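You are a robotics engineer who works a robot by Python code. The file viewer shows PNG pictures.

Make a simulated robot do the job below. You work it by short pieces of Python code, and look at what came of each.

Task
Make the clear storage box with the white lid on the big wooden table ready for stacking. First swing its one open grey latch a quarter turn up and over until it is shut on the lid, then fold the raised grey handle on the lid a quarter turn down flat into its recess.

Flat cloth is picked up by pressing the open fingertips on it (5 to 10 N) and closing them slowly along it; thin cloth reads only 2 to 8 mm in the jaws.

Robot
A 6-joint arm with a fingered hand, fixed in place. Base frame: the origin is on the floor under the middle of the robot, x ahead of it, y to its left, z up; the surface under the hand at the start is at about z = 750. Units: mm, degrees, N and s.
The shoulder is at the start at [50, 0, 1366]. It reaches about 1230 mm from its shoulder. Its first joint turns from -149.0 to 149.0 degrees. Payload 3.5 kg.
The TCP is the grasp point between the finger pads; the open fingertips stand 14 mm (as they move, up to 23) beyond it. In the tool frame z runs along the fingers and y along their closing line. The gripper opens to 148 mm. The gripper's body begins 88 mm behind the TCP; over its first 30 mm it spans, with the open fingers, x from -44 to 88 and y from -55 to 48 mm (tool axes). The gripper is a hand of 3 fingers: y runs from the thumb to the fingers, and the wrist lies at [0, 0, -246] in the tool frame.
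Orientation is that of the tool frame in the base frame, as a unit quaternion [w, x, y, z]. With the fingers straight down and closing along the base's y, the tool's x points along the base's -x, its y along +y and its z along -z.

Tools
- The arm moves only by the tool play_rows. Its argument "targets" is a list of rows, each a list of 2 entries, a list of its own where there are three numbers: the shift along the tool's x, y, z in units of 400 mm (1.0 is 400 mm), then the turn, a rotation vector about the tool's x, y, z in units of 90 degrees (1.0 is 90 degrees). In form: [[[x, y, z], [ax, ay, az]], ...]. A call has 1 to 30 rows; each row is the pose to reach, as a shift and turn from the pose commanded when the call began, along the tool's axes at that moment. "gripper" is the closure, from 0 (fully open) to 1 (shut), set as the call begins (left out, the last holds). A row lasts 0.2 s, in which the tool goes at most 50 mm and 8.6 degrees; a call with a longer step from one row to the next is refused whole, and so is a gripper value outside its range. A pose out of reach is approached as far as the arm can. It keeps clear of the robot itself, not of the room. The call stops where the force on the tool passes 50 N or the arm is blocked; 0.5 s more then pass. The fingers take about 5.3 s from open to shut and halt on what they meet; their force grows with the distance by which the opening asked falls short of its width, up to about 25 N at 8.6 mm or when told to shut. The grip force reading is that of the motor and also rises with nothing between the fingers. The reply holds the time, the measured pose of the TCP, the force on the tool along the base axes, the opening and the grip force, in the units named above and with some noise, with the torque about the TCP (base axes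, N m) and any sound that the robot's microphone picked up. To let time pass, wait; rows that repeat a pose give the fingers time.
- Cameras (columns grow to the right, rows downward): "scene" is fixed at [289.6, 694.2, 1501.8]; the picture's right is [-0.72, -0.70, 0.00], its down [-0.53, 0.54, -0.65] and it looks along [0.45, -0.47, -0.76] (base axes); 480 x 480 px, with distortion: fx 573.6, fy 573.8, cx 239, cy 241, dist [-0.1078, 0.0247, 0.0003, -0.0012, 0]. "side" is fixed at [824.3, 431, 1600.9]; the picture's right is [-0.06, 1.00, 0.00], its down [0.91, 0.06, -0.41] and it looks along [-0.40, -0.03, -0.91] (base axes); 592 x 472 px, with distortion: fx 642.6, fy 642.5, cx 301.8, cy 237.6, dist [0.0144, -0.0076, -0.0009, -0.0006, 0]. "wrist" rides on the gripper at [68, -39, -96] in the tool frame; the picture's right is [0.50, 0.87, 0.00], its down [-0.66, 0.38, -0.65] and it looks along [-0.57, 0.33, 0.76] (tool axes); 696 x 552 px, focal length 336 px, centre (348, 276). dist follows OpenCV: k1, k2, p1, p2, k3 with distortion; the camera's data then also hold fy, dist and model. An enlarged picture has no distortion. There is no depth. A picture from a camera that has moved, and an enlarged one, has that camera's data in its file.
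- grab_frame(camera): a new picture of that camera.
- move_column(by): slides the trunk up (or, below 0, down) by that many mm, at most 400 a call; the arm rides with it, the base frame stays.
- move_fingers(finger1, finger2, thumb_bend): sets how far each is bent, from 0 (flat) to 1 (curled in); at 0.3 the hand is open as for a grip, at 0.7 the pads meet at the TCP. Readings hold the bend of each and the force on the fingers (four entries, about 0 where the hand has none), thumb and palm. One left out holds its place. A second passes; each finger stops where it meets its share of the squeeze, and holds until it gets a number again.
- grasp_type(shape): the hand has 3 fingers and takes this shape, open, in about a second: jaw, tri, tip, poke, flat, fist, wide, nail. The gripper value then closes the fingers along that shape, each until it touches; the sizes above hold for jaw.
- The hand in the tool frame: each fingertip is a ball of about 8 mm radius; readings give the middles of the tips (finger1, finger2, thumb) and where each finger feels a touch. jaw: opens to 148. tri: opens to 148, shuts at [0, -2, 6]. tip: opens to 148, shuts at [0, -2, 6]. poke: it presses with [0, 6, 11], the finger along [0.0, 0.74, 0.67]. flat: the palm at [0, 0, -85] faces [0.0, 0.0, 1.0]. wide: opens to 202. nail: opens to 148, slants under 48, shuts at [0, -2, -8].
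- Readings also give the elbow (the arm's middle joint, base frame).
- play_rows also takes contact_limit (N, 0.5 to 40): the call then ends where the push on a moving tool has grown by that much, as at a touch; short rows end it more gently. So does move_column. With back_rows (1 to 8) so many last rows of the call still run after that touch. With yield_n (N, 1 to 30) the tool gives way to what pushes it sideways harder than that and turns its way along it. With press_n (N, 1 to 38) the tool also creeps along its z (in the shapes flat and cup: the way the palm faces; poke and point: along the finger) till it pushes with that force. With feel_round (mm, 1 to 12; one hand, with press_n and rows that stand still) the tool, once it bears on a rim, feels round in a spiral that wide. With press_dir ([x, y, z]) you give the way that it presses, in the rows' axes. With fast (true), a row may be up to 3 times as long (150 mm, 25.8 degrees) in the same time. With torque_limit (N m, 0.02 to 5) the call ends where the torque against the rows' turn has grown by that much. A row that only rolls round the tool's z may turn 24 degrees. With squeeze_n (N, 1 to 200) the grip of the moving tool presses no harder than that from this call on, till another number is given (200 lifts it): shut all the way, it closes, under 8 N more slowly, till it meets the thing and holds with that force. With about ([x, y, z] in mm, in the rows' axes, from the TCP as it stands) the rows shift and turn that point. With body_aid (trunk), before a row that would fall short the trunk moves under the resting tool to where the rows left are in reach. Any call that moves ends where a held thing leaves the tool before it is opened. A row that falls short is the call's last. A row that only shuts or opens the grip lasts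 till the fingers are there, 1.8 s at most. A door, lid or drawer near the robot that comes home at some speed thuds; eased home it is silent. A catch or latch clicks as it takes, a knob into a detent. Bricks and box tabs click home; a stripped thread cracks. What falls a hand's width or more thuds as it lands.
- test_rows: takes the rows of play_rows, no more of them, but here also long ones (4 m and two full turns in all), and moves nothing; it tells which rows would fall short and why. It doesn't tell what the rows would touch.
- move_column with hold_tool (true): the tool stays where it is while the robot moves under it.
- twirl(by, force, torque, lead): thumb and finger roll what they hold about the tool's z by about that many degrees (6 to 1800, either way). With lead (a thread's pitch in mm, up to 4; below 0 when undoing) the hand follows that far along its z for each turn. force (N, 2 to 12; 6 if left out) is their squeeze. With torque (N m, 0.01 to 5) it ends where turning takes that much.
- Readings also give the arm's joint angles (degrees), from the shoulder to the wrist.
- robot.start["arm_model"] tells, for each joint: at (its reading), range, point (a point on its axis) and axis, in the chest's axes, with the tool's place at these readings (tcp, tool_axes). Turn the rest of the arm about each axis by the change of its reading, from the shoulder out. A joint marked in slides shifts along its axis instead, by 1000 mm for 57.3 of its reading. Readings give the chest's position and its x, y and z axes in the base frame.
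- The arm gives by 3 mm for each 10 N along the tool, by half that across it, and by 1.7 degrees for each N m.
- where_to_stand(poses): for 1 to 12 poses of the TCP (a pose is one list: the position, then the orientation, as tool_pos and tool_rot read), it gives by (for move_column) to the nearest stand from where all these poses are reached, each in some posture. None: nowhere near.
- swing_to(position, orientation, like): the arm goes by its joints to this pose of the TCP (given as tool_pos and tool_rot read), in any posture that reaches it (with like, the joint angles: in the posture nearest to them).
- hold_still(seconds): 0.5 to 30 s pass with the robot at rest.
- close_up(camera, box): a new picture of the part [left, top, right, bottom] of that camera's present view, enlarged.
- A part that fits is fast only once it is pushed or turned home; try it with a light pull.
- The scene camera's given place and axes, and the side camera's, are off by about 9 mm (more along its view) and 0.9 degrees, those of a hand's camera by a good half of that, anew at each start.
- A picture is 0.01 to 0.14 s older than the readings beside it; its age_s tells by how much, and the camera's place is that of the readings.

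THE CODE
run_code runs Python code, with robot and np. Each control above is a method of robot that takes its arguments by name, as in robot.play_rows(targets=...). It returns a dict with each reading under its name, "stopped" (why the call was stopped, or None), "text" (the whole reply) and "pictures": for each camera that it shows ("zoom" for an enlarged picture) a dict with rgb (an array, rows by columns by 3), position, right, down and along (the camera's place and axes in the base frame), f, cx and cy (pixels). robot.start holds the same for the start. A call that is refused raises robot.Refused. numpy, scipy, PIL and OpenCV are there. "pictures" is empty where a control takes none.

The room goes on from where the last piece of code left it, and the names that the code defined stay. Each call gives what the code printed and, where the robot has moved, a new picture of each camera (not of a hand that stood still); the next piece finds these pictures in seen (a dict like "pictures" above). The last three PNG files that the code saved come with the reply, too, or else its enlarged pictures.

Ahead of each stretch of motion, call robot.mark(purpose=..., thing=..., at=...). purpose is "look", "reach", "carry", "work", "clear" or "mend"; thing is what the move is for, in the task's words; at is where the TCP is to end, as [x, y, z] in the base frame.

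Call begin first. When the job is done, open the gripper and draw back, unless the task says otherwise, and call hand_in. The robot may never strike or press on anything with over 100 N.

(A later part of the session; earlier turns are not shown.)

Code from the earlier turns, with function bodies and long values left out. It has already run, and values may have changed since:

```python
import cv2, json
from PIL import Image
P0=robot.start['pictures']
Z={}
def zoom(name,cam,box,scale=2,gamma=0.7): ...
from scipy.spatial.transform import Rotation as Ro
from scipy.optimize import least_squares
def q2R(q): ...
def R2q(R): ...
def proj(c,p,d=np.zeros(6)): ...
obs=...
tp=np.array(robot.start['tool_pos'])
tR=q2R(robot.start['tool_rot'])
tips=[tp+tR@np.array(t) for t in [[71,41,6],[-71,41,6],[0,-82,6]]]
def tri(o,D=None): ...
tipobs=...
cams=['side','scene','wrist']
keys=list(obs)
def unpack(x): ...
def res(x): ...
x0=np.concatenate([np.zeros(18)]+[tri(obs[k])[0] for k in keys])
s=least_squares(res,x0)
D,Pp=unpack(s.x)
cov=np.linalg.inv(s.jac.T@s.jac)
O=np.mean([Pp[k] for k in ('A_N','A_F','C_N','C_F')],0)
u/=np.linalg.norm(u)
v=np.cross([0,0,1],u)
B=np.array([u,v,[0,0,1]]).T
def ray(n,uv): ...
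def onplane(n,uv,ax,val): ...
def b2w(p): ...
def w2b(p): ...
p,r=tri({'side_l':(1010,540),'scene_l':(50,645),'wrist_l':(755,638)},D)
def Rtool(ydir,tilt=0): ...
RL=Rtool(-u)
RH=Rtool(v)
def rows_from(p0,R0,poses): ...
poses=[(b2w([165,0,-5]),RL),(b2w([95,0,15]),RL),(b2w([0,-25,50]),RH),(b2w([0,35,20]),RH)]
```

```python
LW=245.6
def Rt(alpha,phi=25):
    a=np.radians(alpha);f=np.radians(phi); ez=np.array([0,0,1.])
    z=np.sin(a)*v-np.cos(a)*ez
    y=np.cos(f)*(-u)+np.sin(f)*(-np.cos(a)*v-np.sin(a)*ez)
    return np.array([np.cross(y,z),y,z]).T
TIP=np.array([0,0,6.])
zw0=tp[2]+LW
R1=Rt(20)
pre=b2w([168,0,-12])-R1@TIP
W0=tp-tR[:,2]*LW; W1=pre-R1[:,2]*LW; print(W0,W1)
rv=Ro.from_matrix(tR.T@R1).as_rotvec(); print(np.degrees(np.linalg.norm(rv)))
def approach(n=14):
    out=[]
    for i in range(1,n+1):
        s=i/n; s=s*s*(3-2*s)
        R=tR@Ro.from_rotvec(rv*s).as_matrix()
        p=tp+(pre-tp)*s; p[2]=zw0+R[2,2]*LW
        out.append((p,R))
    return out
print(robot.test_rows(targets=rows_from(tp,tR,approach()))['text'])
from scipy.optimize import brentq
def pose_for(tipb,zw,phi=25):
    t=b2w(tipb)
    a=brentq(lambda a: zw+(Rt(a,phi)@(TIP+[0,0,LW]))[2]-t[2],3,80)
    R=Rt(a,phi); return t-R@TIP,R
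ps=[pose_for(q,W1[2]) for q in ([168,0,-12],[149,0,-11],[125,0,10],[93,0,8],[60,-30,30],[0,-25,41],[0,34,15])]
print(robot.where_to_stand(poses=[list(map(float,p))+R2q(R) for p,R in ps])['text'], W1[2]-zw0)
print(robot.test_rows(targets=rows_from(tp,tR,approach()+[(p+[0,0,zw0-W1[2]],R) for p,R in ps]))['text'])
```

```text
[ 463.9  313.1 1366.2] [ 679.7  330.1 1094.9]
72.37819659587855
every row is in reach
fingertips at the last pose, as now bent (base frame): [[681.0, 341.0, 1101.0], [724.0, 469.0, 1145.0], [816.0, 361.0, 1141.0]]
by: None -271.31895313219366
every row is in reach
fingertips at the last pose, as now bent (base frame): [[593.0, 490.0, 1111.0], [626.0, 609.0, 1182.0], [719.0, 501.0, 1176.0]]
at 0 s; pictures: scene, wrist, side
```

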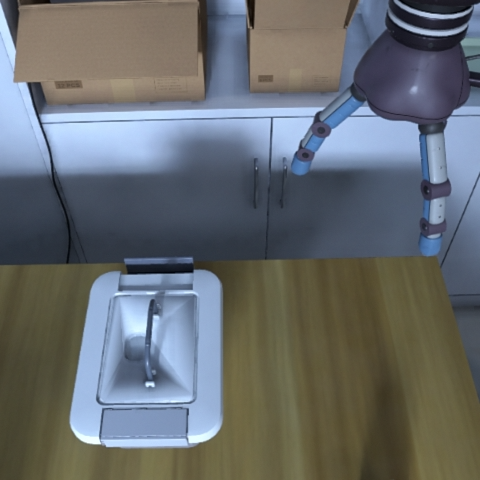

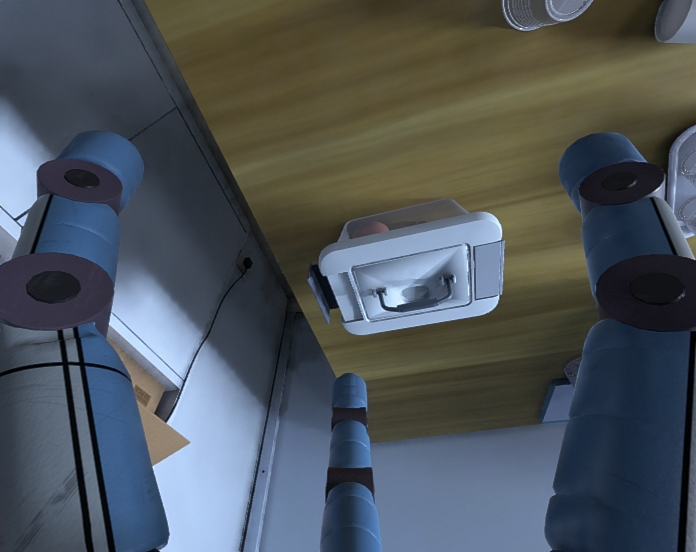

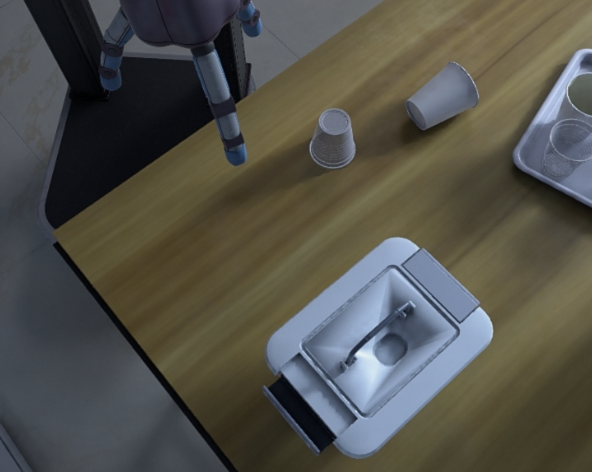

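```python
robot.mark(purpose='reach',thing='open grey latch',at=[float(a) for a in pre])
r=robot.grasp_type(shape='poke'); print(r['text'])
```

```text
time_s: 1.6
tool_pos: [463.9, 313.1, 1120.6]
tool_rot: [0.0, 0.0, 1.0, 0.0]
force: [-0.1, 0.2, -0.2]
moment: [0.04, 0.01, 0.0]
opening: 0.2
grip_force: 0.0
shape: poke
bend: [0.78, 0.78, 0.95]
finger forces: [0.0, 0.0, 0.1, 0.1, 0.0, 0.0]
fingertips: [[15.1, 7.8, -29.7], [-14.7, 8.5, -30.5], [0.4, 3.1, 6.2]]
joint angles: [-37.1, 0.0, 2.3, 2.3, 0.0, -90.0, -52.9]
elbow: [383.4, 252.6, 1365.6]
trunk travel left (down, up): [-881.0, 89.0]
chest position: [0.5, -0.3, 1364.9]
chest axes: [[1.0, 0.0, 0.0], [0.0, 1.0, -0.0001], [0.0, 0.0001, 1.0]]
at 2 s; pictures: scene, wrist, side
```

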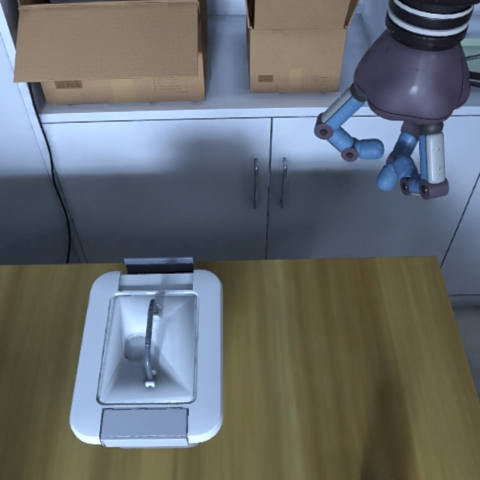

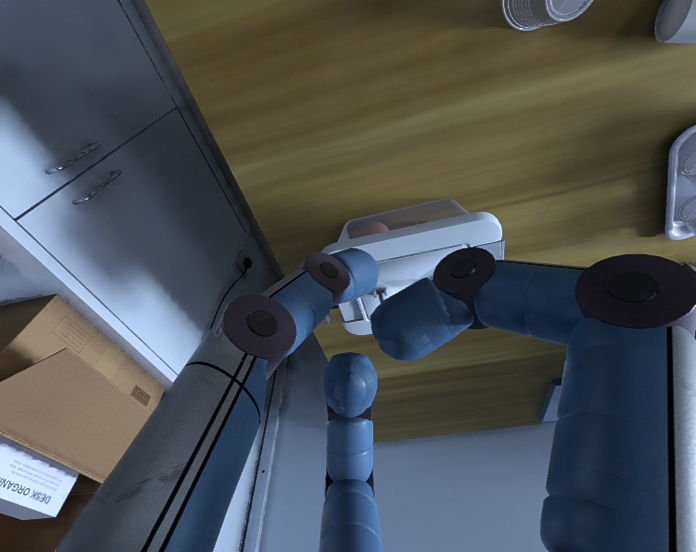

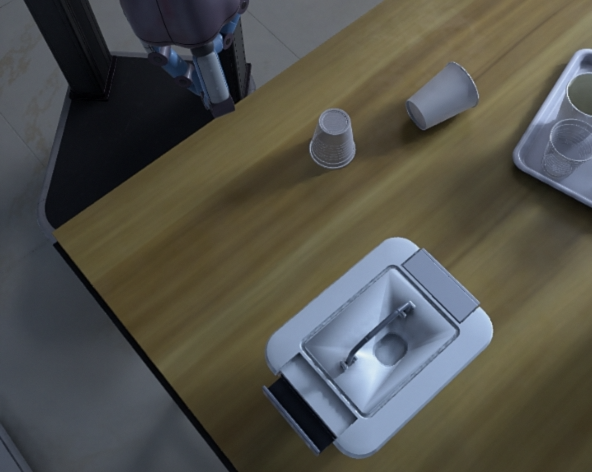

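```python
zoom('scene_p','scene',[300,70,460,215])
Z['wrist_1']=seen['wrist']
def toolplane(n,uv,nrm,off):
    o,w=ray(n,uv); o=tR.T@(o-tp); w=tR.T@w
    nrm=np.array(nrm); p=o+w*(off-o@nrm)/(w@nrm); return p-nrm*off
for uv in [(328,271),(262,322)]: print('thumb',toolplane('wrist_1',uv,[1,0,0],9))
for uv in [(463,269),(632,285)]: print('f1',toolplane('wrist_1',uv,[.5,-.866,0],9))
```

```text
thumb [  0.  -12.1 -14.8]
thumb [  0.  -27.8 -42.6]
f1 [ 33.3  19.2 -29.7]
f1 [ 55.5  32.  -49.7]
at 2 s; pictures: scene_p.png
```

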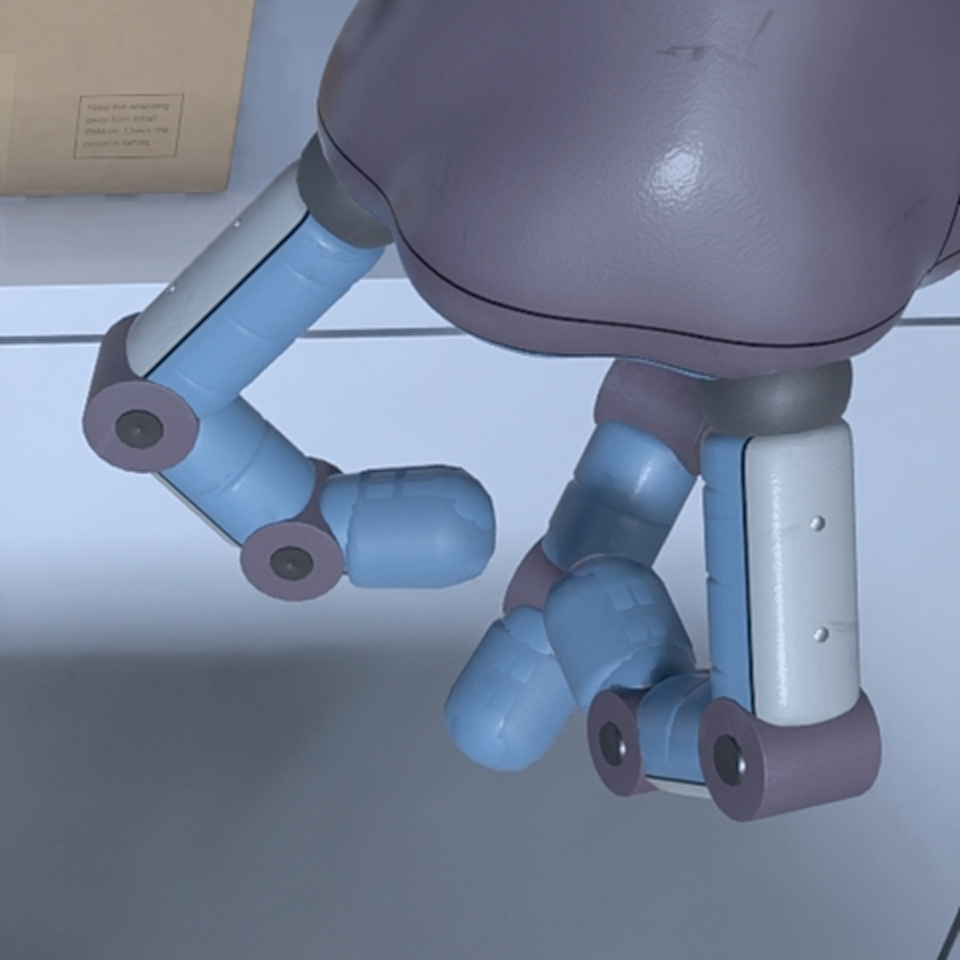

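```python
TIP=np.array([0.2,3,6.])
def chain(pts,n=5): 
    pts=np.array(pts,float); return np.concatenate([np.linspace(a,b,n) for a,b in zip(pts[:-1],pts[1:])])
fing=np.concatenate([chain([[s*15,8,-30],[s*33,19,-28],[s*56,32,-47],[s*31,18,-90]]) for s in (1,-1)])
thumb=chain([[0,-12,-12],[0,-28,-40],[0,-36,-90]])
camp=np.array([[68,-39,-96.]])
HU,HZ=111,-29.5
def latch_pt(th,n,s):
    t=np.radians(th); return np.array([HU+n*np.cos(t)-s*np.sin(t),0,HZ+n*np.sin(t)+s*np.cos(t)])
def handle_pt(th,rad,off,uu=0):
    t=np.radians(th); return np.array([uu,-4+rad*np.sin(t)-off*np.cos(t),3+rad*np.cos(t)+off*np.sin(t)])
def handle_pts(th):
    return np.array([handle_pt(th,r_,0,uu) for uu,r_ in chain([[-48,0],[-46,30],[-25,41],[25,41],[46,30],[48,0]],8)])
def latch_pts(th):
    return np.array([latch_pt(th,27.5,s)+[0,vv,0] for s in np.linspace(-9,26,8) for vv in np.linspace(-47,47,20)])
def clear(pts,rad,p,R,lth,hth):
    q=np.array([w2b(p+R@a) for a in pts])
    d=np.linalg.norm(np.maximum(np.c_[abs(q[:,0])-118,abs(q[:,1])-88,q[:,2]-1],0),axis=1).min()-rad
    dl=np.linalg.norm(q[:,None]-latch_pts(lth)[None],axis=2).min()-rad-2
    dh=np.linalg.norm(q[:,None]-handle_pts(hth)[None],axis=2).min()-rad-4
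    return [d,dl,dh]
for a0 in (10,15,20):
  for phi in (0,15,25,40):
    zw=(b2w([168,0,-12])-Rt(a0,phi)@(TIP+[0,0,LW]))[2]
    out=[]
    for pts,rad in ((fing,12),(thumb,10),(camp,25)):
        cl=np.min([clear(pts,rad,*pose_for(latch_pt(th,37,17.5),zw,phi),th,0) for th in range(0,91,10)],0)
        ch=np.min([clear(pts,rad,*pose_for(handle_pt(th,37,12),zw,phi),90,th) for th in range(0,91,10)],0)
        out+=[cl.round(),ch.round()]
    print(a0,phi,*out)
```

```text
10 0 [ 8.  2. 26.] [16. 85. 25.] [13. 14. 48.] [20. 65. 11.] [ 49.  68. 111.] [46. 63. 70.]
10 15 [10.  2. 17.] [15. 81. 24.] [15. 14. 47.] [22. 67. 10.] [ 58.  69. 116.] [52. 59. 68.]
10 25 [10.  4. 11.] [14. 76. 24.] [16. 13. 47.] [23. 68.  9.] [ 66.  72. 118.] [57. 60. 68.]
10 40 [10. 11.  2.] [15. 65. 23.] [17. 12. 45.] [24. 71.  9.] [ 77.  78. 120.] [66. 68. 70.]
15 0 [ 6.  0. 25.] [14. 85. 25.] [13. 14. 48.] [20. 64. 12.] [ 46.  66. 112.] [42. 60. 69.]
15 15 [ 8. -1. 16.] [13. 81. 25.] [14. 14. 47.] [22. 66. 10.] [ 55.  68. 116.] [48. 56. 66.]
15 25 [ 8.  2. 10.] [12. 76. 24.] [15. 13. 46.] [23. 68. 10.] [ 63.  70. 118.] [54. 58. 66.]
15 40 [8. 9. 2.] [13. 64. 24.] [17. 12. 45.] [24. 71.  9.] [ 75.  77. 120.] [63. 65. 69.]
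20 0 [ 3. -2. 25.] [12. 84. 24.] [12. 13. 48.] [19. 64. 12.] [ 41.  64. 113.] [36. 57. 68.]
20 15 [ 6. -3. 15.] [10. 80. 25.] [14. 14. 47.] [21. 66. 11.] [ 50.  65. 117.] [43. 52. 65.]
20 25 [ 5.  0. 10.] [10. 75. 25.] [15. 13. 46.] [23. 68. 10.] [ 59.  68. 119.] [49. 54. 65.]
20 40 [6. 7. 2.] [11. 62. 24.] [17. 12. 44.] [24. 71.  9.] [ 71.  74. 121.] [60. 61. 67.]
at 2 s; pictures: none, as the robot has not moved
```

```python
def Rt(alpha,cfg):
    psi,yaw=cfg
    d=np.cos(np.radians(psi))*v-np.sin(np.radians(psi))*u
    ax=np.cross([0,0,-1.],d)
    return Ro.from_rotvec(ax*np.radians(alpha)).as_matrix()@Ro.from_rotvec([0,0,np.radians(yaw)]).as_matrix()@RL
for a0 in (12,18):
  for cfg in [(30,0),(30,15),(45,-20),(45,0),(45,15),(60,0),(90,0)]:
    zw=(b2w([168,0,-12])-Rt(a0,cfg)@(TIP+[0,0,LW]))[2]
    out=[]
    for pts,rad in ((fing,12),(thumb,10),(camp,25)):
        cl=np.min([clear(pts,rad,*pose_for(latch_pt(th,37,17.5),zw,cfg),th,0) for th in range(0,91,10)],0)
        ch=np.min([clear(pts,rad,*pose_for(handle_pt(th,37,12),zw,cfg),90,th) for th in range(0,91,10)],0)
        out+=[cl.round(),ch.round()]
    print(a0,cfg,*out)
```

```text
12 (30, 0) [12.  6. 34.] [22. 79. 23.] [10. 11. 51.] [16. 54.  7.] [ 49.  64. 118.] [39. 47. 62.]
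12 (30, 15) [13.  5. 26.] [18. 75. 24.] [11. 12. 51.] [18. 57.  5.] [ 58.  66. 124.] [40. 42. 59.]
12 (45, -20) [10. 12. 29.] [32. 75. 18.] [ 7.  8. 51.] [13. 49.  9.] [ 49.  67. 111.] [46. 61. 69.]
12 (45, 0) [14.  8. 38.] [26. 76. 20.] [ 8.  9. 52.] [15. 49.  5.] [ 53.  65. 121.] [40. 45. 60.]
12 (45, 15) [16.  8. 30.] [22. 72. 22.] [10. 11. 52.] [16. 52.  2.] [ 62.  67. 126.] [39. 40. 57.]
12 (60, 0) [16. 10. 41.] [30. 75. 17.] [ 7.  8. 53.] [13. 46.  2.] [ 59.  67. 122.] [44. 46. 60.]
12 (90, 0) [20. 14. 41.] [36. 74. 11.] [ 6.  7. 54.] [12. 43. -2.] [ 74.  75. 123.] [58. 59. 66.]
18 (30, 0) [11.  3. 35.] [20. 77. 23.] [ 9. 10. 51.] [15. 52.  7.] [ 45.  62. 120.] [33. 42. 60.]
18 (30, 15) [11.  3. 27.] [16. 73. 25.] [10. 12. 51.] [17. 55.  5.] [ 54.  64. 125.] [34. 37. 56.]
18 (45, -20) [11. 11. 31.] [31. 74. 18.] [ 6.  7. 52.] [12. 46.  9.] [ 45.  65. 113.] [40. 56. 67.]
18 (45, 0) [14.  6. 39.] [24. 75. 20.] [ 7.  8. 53.] [14. 47.  5.] [ 49.  63. 122.] [34. 39. 58.]
18 (45, 15) [14.  6. 31.] [20. 71. 22.] [ 9. 10. 52.] [15. 50.  2.] [ 59.  65. 128.] [33. 34. 54.]
18 (60, 0) [18.  9. 42.] [29. 73. 17.] [ 6.  7. 53.] [12. 43.  2.] [ 56.  65. 124.] [38. 40. 57.]
18 (90, 0) [23. 15. 43.] [35. 72. 11.] [ 5.  6. 54.] [11. 40. -2.] [ 72.  74. 125.] [53. 54. 63.]
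at 2 s; pictures: none, as the robot has not moved
```

```python
cfg=(45,-12)
R1=Rt(14,cfg); pre=b2w([168,0,-12])-R1@TIP
rv=Ro.from_matrix(tR.T@R1).as_rotvec()
ap=approach(11)
rows=rows_from(tp,tR,ap)
t=robot.test_rows(targets=rows)['text']; print(t)
assert 'every row' in t
robot.mark(purpose='reach',thing='open grey latch',at=[float(a) for a in pre])
r=robot.play_rows(targets=rows); print(r['text'])
cp,cR=ap[-1]
def tipb(r): return w2b(np.array(r['tool_pos'])+q2R(r['tool_rot'])@TIP)
print(cp,tipb(r))
if r['stopped'] is None and np.linalg.norm(np.array(r['tool_pos'])-cp)<4:
    dz=float(pre[2]-cp[2])
    r=robot.move_column(by=dz); print(r['text']); cp=cp+[0,0,dz]
    print(cp,tipb(r))
```

```text
every row is in reach
fingertips at the last pose, as now bent (base frame): [[725.0, 378.0, 1156.0], [750.0, 394.0, 1161.0], [741.0, 391.0, 1122.0]]
time_s: 4.2
tool_pos: [742.0, 388.3, 1127.9]
tool_rot: [0.036, -0.281, 0.952, 0.114]
force: [-0.6, -0.2, -0.5]
moment: [0.01, 0.04, 0.01]
opening: 0.2
grip_force: 0.1
shape: poke
bend: [0.78, 0.78, 0.9]
finger forces: [0.0, 0.0, 0.0, 0.0, 0.0, 0.1]
fingertips: [[17.1, 9.7, -31.4], [-15.7, 8.9, -33.5], [-0.2, -0.5, 6.1]]
joint angles: [-25.4, 0.0, 9.3, 9.3, 12.4, -84.0, -98.2]
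elbow: [650.3, 285.0, 1365.7]
joints allow a turn about the tool's z of: [270.0, -70.0]
trunk travel left (down, up): [-881.0, 89.0]
chest position: [0.6, -0.3, 1365.2]
chest axes: [[1.0, 0.0, 0.0], [0.0, 1.0, -0.0001], [0.0, 0.0001, 1.0]]
[ 742.4  387.1 1127.9] [166.9   0.6 252.2]
time_s: 7.6
tool_pos: [742.9, 388.0, 863.0]
tool_rot: [0.036, -0.281, 0.952, 0.115]
force: [-0.6, 0.5, 0.2]
moment: [-0.01, -0.02, 0.03]
opening: 0.2
grip_force: 0.0
shape: poke
bend: [0.78, 0.78, 0.9]
finger forces: [0.0, 0.0, 0.1, 0.0, 0.1, 0.0]
fingertips: [[17.1, 9.7, -31.4], [-15.7, 8.9, -33.5], [-0.2, -0.5, 6.1]]
joint angles: [-25.4, 0.0, 9.3, 9.3, 12.5, -83.9, -98.1]
elbow: [652.0, 286.7, 1103.5]
trunk travel left (down, up): [-617.0, 353.0]
chest position: [-1.3, -0.8, 1101.4]
chest axes: [[1.0, 0.0, 0.0], [0.0, 1.0, -0.0001], [0.0, 0.0001, 1.0]]
[742.4 387.1 863.7] [167.7   1.  -12.7]
at 8 s; pictures: scene, wrist, side
```

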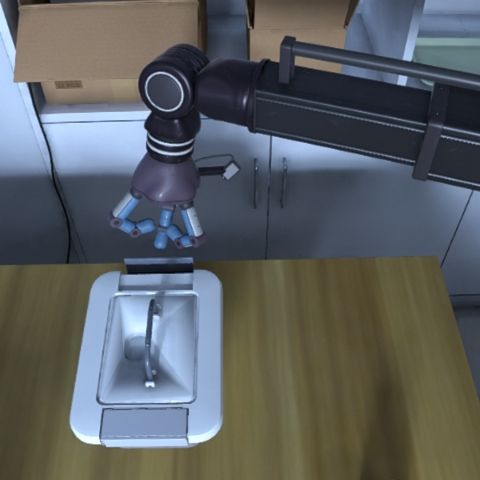

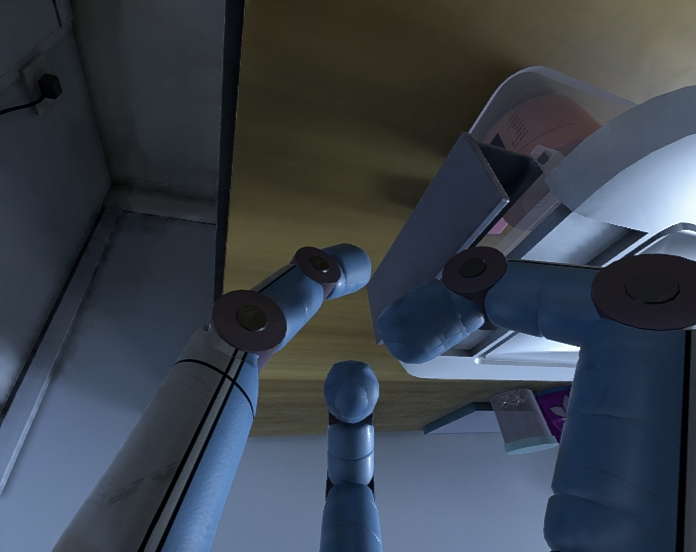

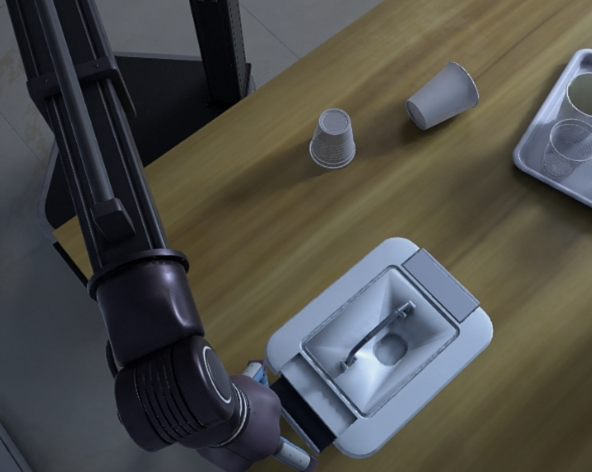

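```python
TIP=np.array([0,-0.5,6.])
def overlay(n,pts,col=(255,0,0)):
    im=Z[n]['rgb'].copy()
    for p in pts:
        uv=proj(Z[n],p,D[n.split('_')[0]]); cv2.circle(im,(int(round(uv[0])),int(round(uv[1]))),3,col,1)
        print(n,w2b(p),uv)
    Image.fromarray(im).save(n+'.png')
zoom('wrist_2','wrist',[300,90,680,390],scale=1.6)
zoom('scene_2','scene',[105,195,215,305])
tipw=np.array(r['tool_pos'])+q2R(r['tool_rot'])@TIP
pts=[Pp[k] for k in ('L_N','L_F','A_N','B_N','A_F','B_F')]+[tipw,b2w([139.7,-47.5,-38.9]),b2w([139.7,47.5,-38.9]),b2w([HU,-50,HZ])]
overlay('wrist_2',pts);overlay('scene_2',pts[:7])
```

```text
wrist_2 [138.3 -47.1  -3.3] [590.3 335.2]
wrist_2 [138.5  47.3  -3.7] [228.1 749.2]
wrist_2 [ 82.  -49.7   0.1] [1008.9  426.9]
wrist_2 [115.7 -49.7  -1.3] [786.1 368.7]
wrist_2 [82.1 49.7 -0. ] [499.7 787.1]
wrist_2 [116.2  49.8  -1.9] [338.3 770.6]
wrist_2 [171.1   0.6 -13.4] [126.2 512.2]
wrist_2 [139.7 -47.5 -38.9] [472.8 135.6]
wrist_2 [139.7  47.5 -38.9] [193.8 581.7]
wrist_2 [111.  -50.  -29.5] [702.8 215.9]
scene_2 [138.3 -47.1  -3.3] [763.3 544.6]
scene_2 [138.5  47.3  -3.7] [171.4 557.5]
scene_2 [ 82.  -49.7   0.1] [766.8 821.5]
scene_2 [115.7 -49.7  -1.3] [774.2 649.4]
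scene_2 [82.1 49.7 -0. ] [112.2 835.2]
scene_2 [116.2  49.8  -1.9] [138.4 662.9]
scene_2 [171.1   0.6 -13.4] [485.3 432.8]
at 8 s; pictures: wrist_2.png, scene_2.png
```

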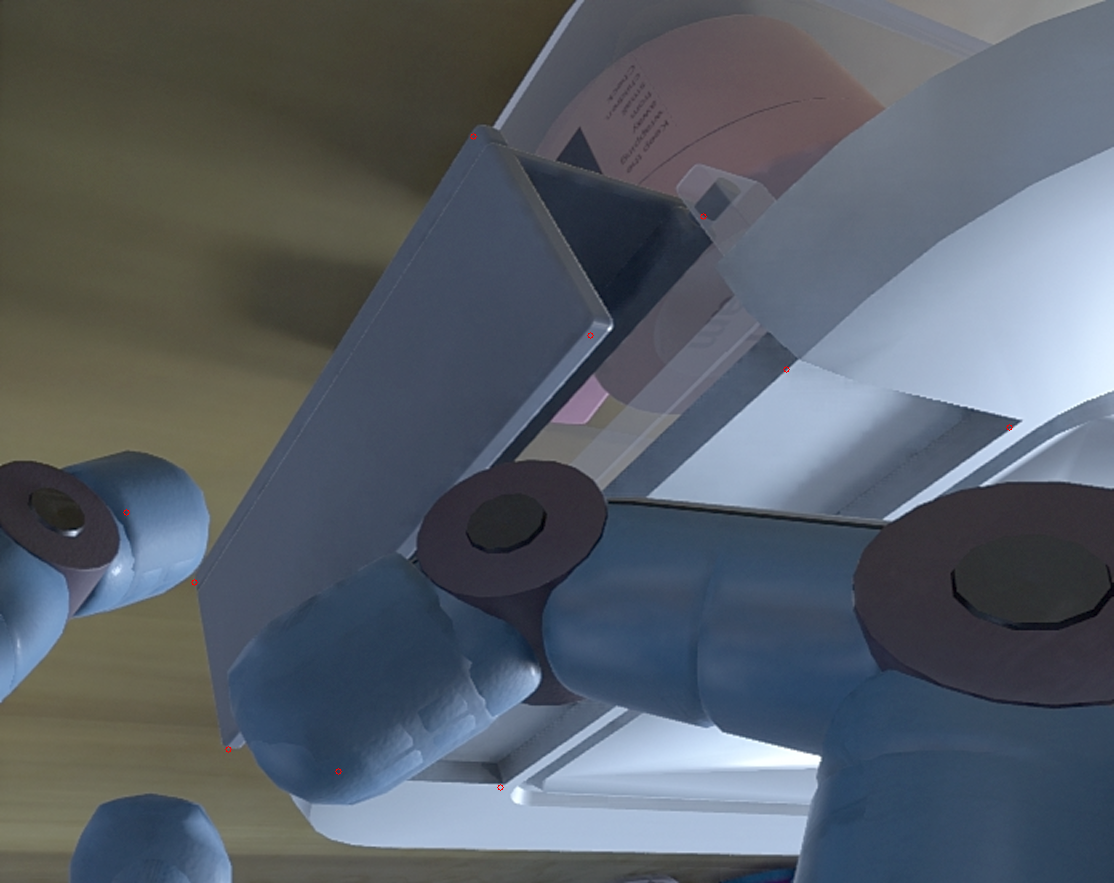

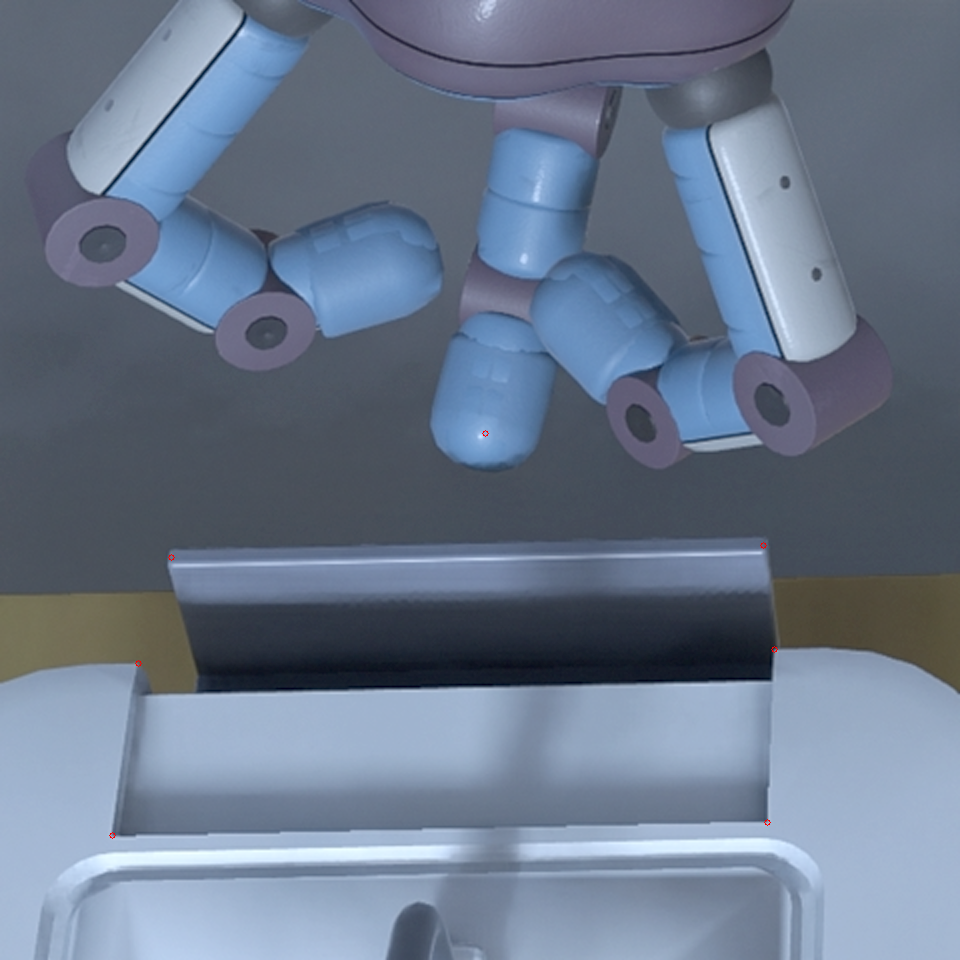

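```python
HU,HZ=111,-31
def go(tips,show=True,**kw):
    global cp,cR
    zw=cp[2]-cR[2,2]*LW
    ps=[pose_for(q,zw,cfg) for q in tips]
    r=robot.play_rows(targets=rows_from(cp,cR,ps),**kw)
    if r['stopped'] is None: cp,cR=ps[-1]
    else: cp,cR=np.array(r['tool_pos']),q2R(r['tool_rot'])
    if show: print(r['text']); print('stopped',r['stopped'],'aim',np.array(tips[-1]),'tip',tipb(r))
    return r
sfun=lambda th: np.interp(th,[0,45,90],[20,22,17])
path=[[164,0,-12],[159,0,-11.6],[153.5,0,-11.3]]+[latch_pt(th,37,sfun(th)) for th in np.arange(0,61,6)]
zw=cp[2]-cR[2,2]*LW
end=pose_for(latch_pt(90,37,17),zw,cfg)[0]
t=robot.test_rows(targets=rows_from(cp,cR,[pose_for(q,zw,cfg) for q in path+[latch_pt(90,37,17)]]))['text'];print(t)
assert 'every row' in t
robot.mark(purpose='work',thing='open grey latch',at=[float(a) for a in end])
r=go(path,contact_limit=5)
zoom('scene_3','scene',[105,205,215,315]);
```

```text
every row is in reach
fingertips at the last pose, as now bent (base frame): [[669.0, 425.0, 910.0], [696.0, 441.0, 918.0], [688.0, 443.0, 876.0]]
time_s: 11.0
tool_pos: [700.0, 427.4, 885.4]
tool_rot: [0.073, -0.273, 0.929, 0.24]
force: [0.6, -0.1, 0.0]
moment: [-0.02, 0.03, -0.01]
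opening: 0.2
grip_force: 0.0
shape: poke
bend: [0.78, 0.78, 0.9]
finger forces: [0.1, 0.0, 0.0, 0.0, 0.1, 0.0]
fingertips: [[17.1, 9.7, -31.4], [-15.7, 8.9, -33.5], [-0.2, -0.5, 6.1]]
joint angles: [-25.4, 0.0, 8.0, 8.0, 26.7, -77.8, -100.2]
elbow: [613.1, 265.9, 1099.5]
joints allow a turn about the tool's z of: [270.0, -70.0]
trunk travel left (down, up): [-617.0, 353.0]
chest position: [-1.3, -0.8, 1100.9]
chest axes: [[1.0, 0.0, 0.0], [0.0, 1.0, -0.0001], [0.0, 0.0001, 1.0]]
stopped None aim [111.9   0.   11.2] tip [111.9  -0.9   9.5]
at 11 s; pictures: scene, wrist, side, scene_3.png
```

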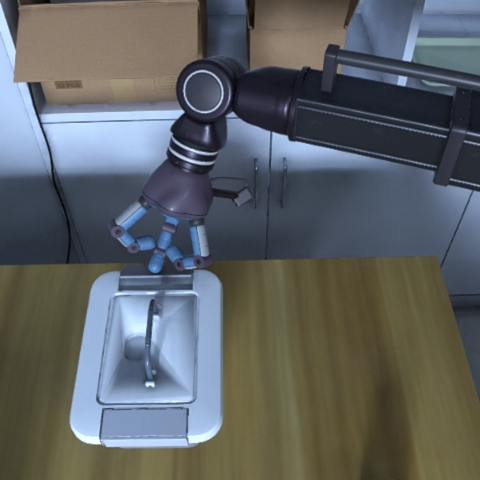

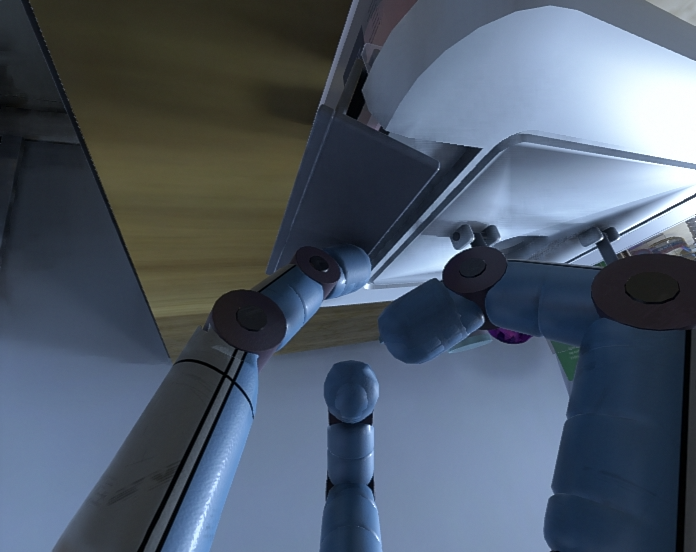

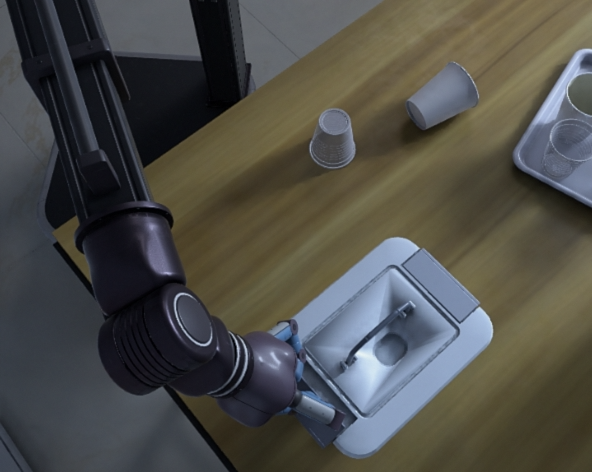

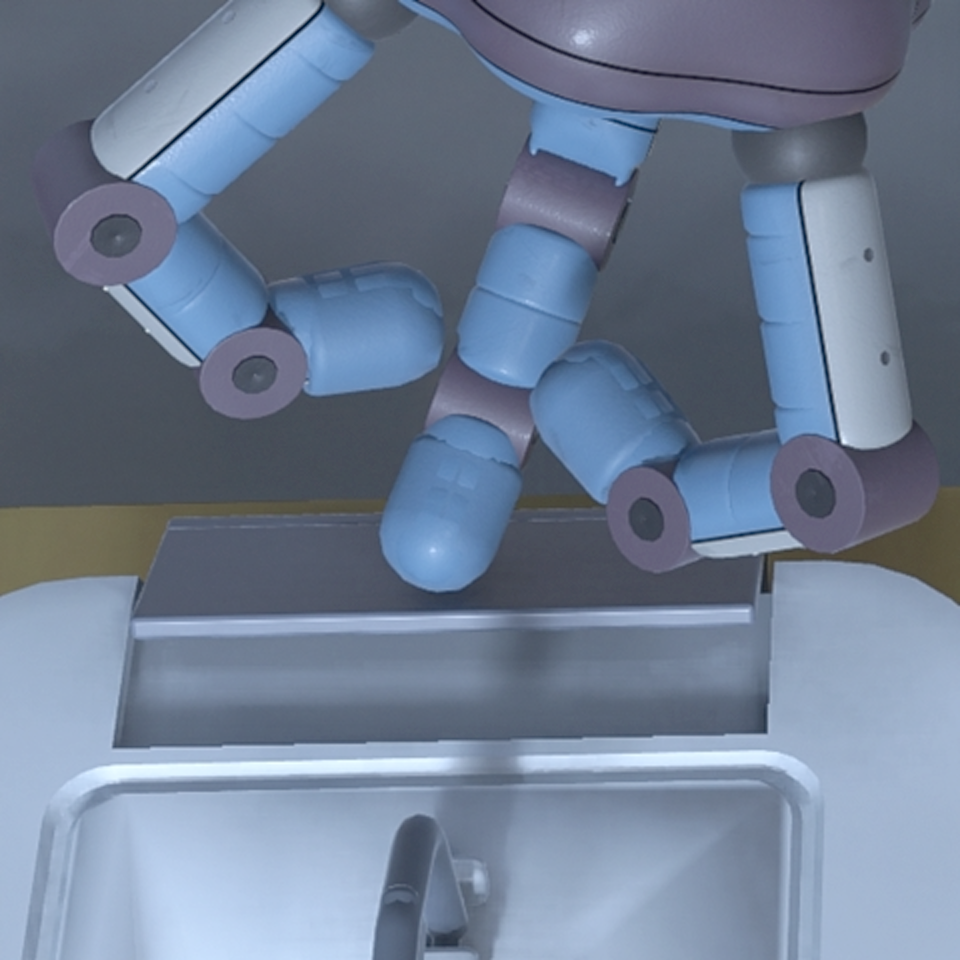

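```python
path=[latch_pt(th,37.5,sfun(th)) for th in np.arange(65,91,5)]+[[93.5,0,5],[93.5,0,3.5]]
r=go(path,contact_limit=10)
zoom('scene_4','scene',[105,215,215,325]);
zoom('wrist_4','wrist',[230,60,560,320],scale=1.5);
```

```text
time_s: 13.0
tool_pos: [688.4, 441.1, 879.5]
tool_rot: [0.063, -0.274, 0.937, 0.207]
force: [0.5, 0.9, 2.4]
moment: [0.04, 0.0, -0.03]
opening: 0.2
grip_force: 0.1
shape: poke
bend: [0.78, 0.78, 0.9]
finger forces: [0.1, 0.0, 0.0, 0.0, 1.8, 0.0]
fingertips: [[17.1, 9.7, -31.4], [-15.7, 8.9, -33.5], [0.0, 1.3, 6.2]]
touch: [-, -, [5.6, 1.9, 15.0]]
joint angles: [-27.9, 0.0, 8.0, 8.0, 22.4, -78.4, -97.2]
elbow: [600.5, 291.5, 1103.7]
joints allow a turn about the tool's z of: [270.0, -70.0]
trunk travel left (down, up): [-617.0, 353.0]
chest position: [-1.4, -0.9, 1101.4]
chest axes: [[1.0, 0.0, 0.0001], [0.0, 1.0, -0.0001], [-0.0001, 0.0001, 1.0]]
heard: click
stopped None aim [93.5  0.   3.5] tip [94.3  0.3  3.4]
at 13 s; pictures: scene, wrist, side, scene_4.png, wrist_4.png
```

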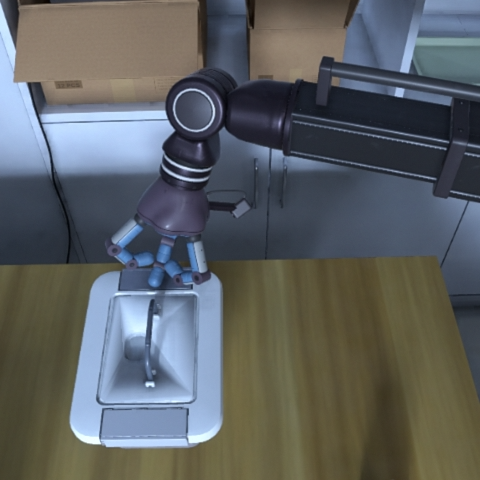

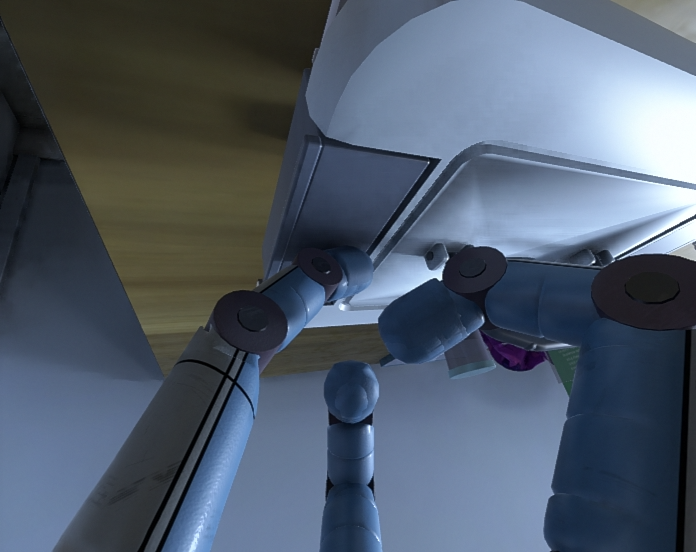

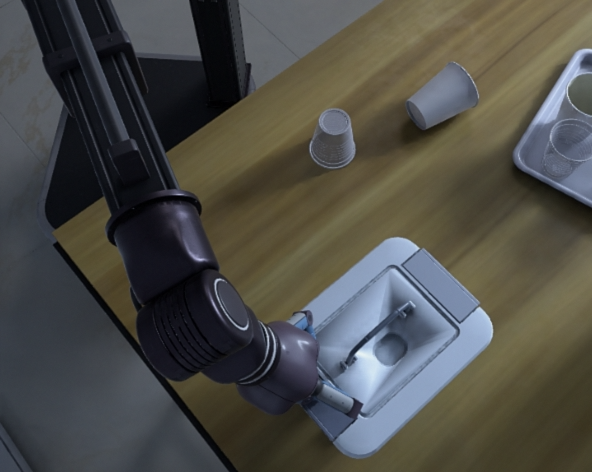

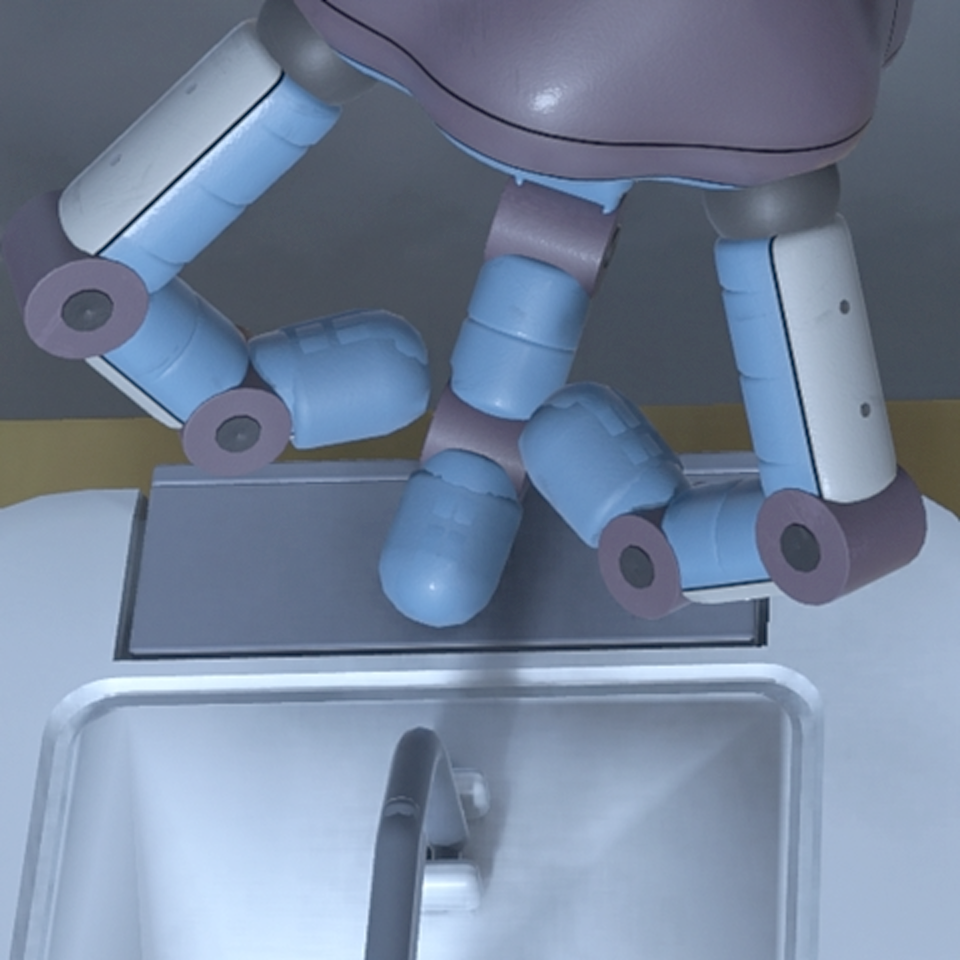

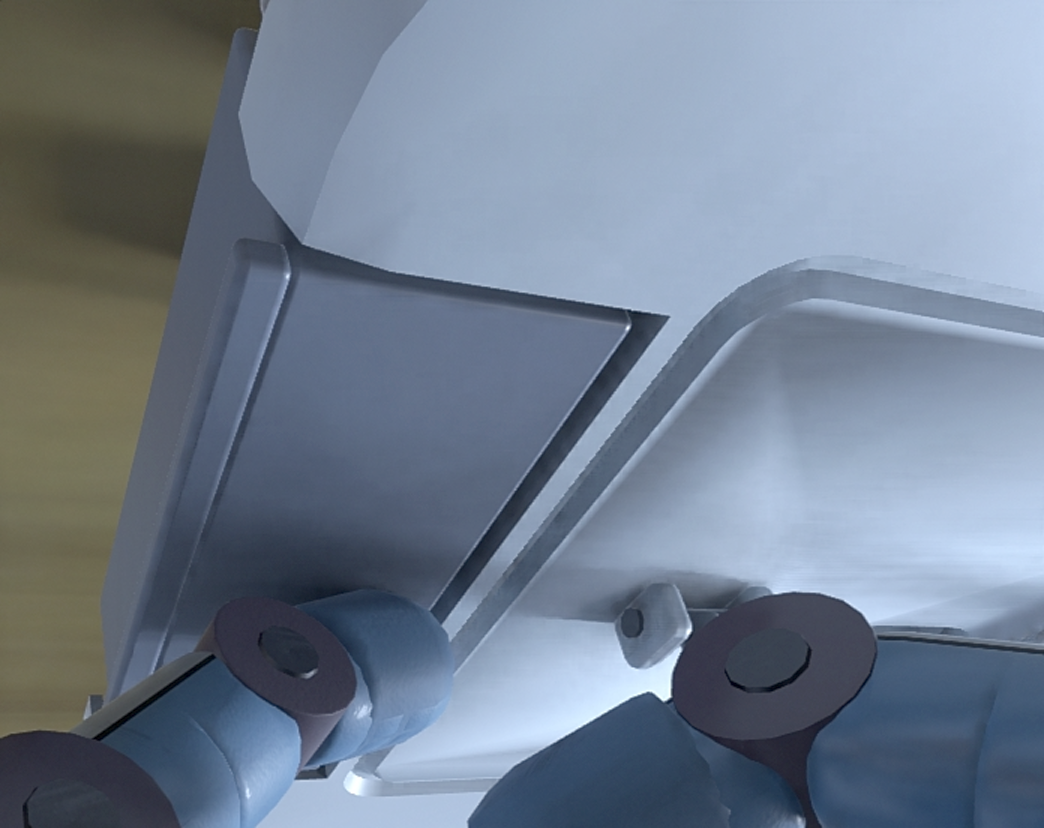

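```python
from scipy.interpolate import CubicSpline
zw=cp[2]-cR[2,2]*LW
kn=np.array([[93.5,0,3.5],[90,-7,20],[70,-27,33],[35,-36,39],[8,-33,40],[0,-25,40]])
tt=np.r_[0,np.cumsum(np.linalg.norm(np.diff(kn,axis=0),axis=1)**.5)];tt/=tt[-1]
sp=CubicSpline(tt,kn)
ss=np.linspace(0,1,10)[1:]
for c2 in [(45,-12),(35,-25),(25,-35),(15,-50),(0,-90)]:
    cf=[np.array(cfg)+(np.array(c2)-cfg)*s for s in ss]
    out=[]
    for pts,rad in ((fing,12),(thumb,10),(TIP[None],8),(camp,25)):
        ct=np.min([clear(pts,rad,*pose_for(sp(s),zw,c),90,0) for s,c in zip(ss,cf)],0)
        ch=np.min([clear(pts,rad,*pose_for(handle_pt(th,37,12),zw,c2),90,th) for th in range(0,91,10)],0)
        out+=[ct.round()[[0,2]],ch.round()[[0,2]]]
    print(c2,*out)
```

```text
(45, -12) [30. 25.] [30. 21.] [14. 16.] [15.  7.] [ 6. 10.] [6. 1.] [ 49. 108.] [41. 64.]
(35, -25) [30. 26.] [31. 21.] [14. 20.] [14. 11.] [ 6. 10.] [6. 1.] [ 49. 114.] [42. 73.]
(25, -35) [30. 27.] [31. 22.] [14. 22.] [14. 13.] [ 6. 10.] [6. 1.] [ 49. 117.] [42. 80.]
(15, -50) [30. 27.] [33. 23.] [14. 25.] [14. 16.] [ 6. 10.] [6. 1.] [ 48. 116.] [44. 79.]
(0, -90) [31. 29.] [37. 24.] [14. 28.] [14. 18.] [ 6. 10.] [6. 1.] [ 48. 103.] [57. 67.]
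at 13 s; pictures: none, as the robot has not moved
```

```python
c2=(25,-35)
cf=[np.array(cfg)+(np.array(c2)-cfg)*s for s in ss]
ps=[pose_for(sp(s),zw,c) for s,c in zip(ss,cf)]
hp=[[0,-20,40]]+[handle_pt(th,37,12) for th in np.arange(0,91,7.5)]
t=robot.test_rows(targets=rows_from(cp,cR,ps+[pose_for(q,zw,c2) for q in hp]))['text'];print(t)
assert 'every row' in t
robot.mark(purpose='reach',thing='raised grey handle',at=[float(a) for a in ps[-1][0]])
r=robot.play_rows(targets=rows_from(cp,cR,ps)); print(r['text'],tipb(r))
cp,cR=ps[-1]; cfg=c2
zoom('scene_5','scene',[95,255,225,385]);
zoom('side_5','side',[250,345,375,465]);
```

```text
every row is in reach
fingertips at the last pose, as now bent (base frame): [[620.0, 521.0, 918.0], [652.0, 524.0, 927.0], [645.0, 534.0, 886.0]]
time_s: 15.2
tool_pos: [601.9, 489.7, 914.1]
tool_rot: [0.147, -0.082, 0.935, 0.313]
force: [0.0, -0.4, -0.1]
moment: [0.01, 0.0, 0.02]
opening: 0.2
grip_force: 0.0
shape: poke
bend: [0.78, 0.78, 0.9]
finger forces: [0.0, 0.2, 0.0, 0.0, 0.0, 0.0]
fingertips: [[17.1, 9.7, -31.4], [-15.7, 8.9, -33.5], [0.2, -0.2, 6.5]]
joint angles: [-34.4, 0.0, 4.6, 4.6, 26.3, -58.0, -73.2]
elbow: [462.7, 284.9, 1101.9]
joints allow a turn about the tool's z of: [240.0, -100.0]
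trunk travel left (down, up): [-617.0, 353.0]
chest position: [-1.3, -0.9, 1101.3]
chest axes: [[1.0, 0.0, 0.0], [0.0, 1.0, -0.0001], [0.0, 0.0001, 1.0]] [ -1.2 -25.1  38.8]
at 15 s; pictures: scene, wrist, side, scene_5.png, side_5.png
```

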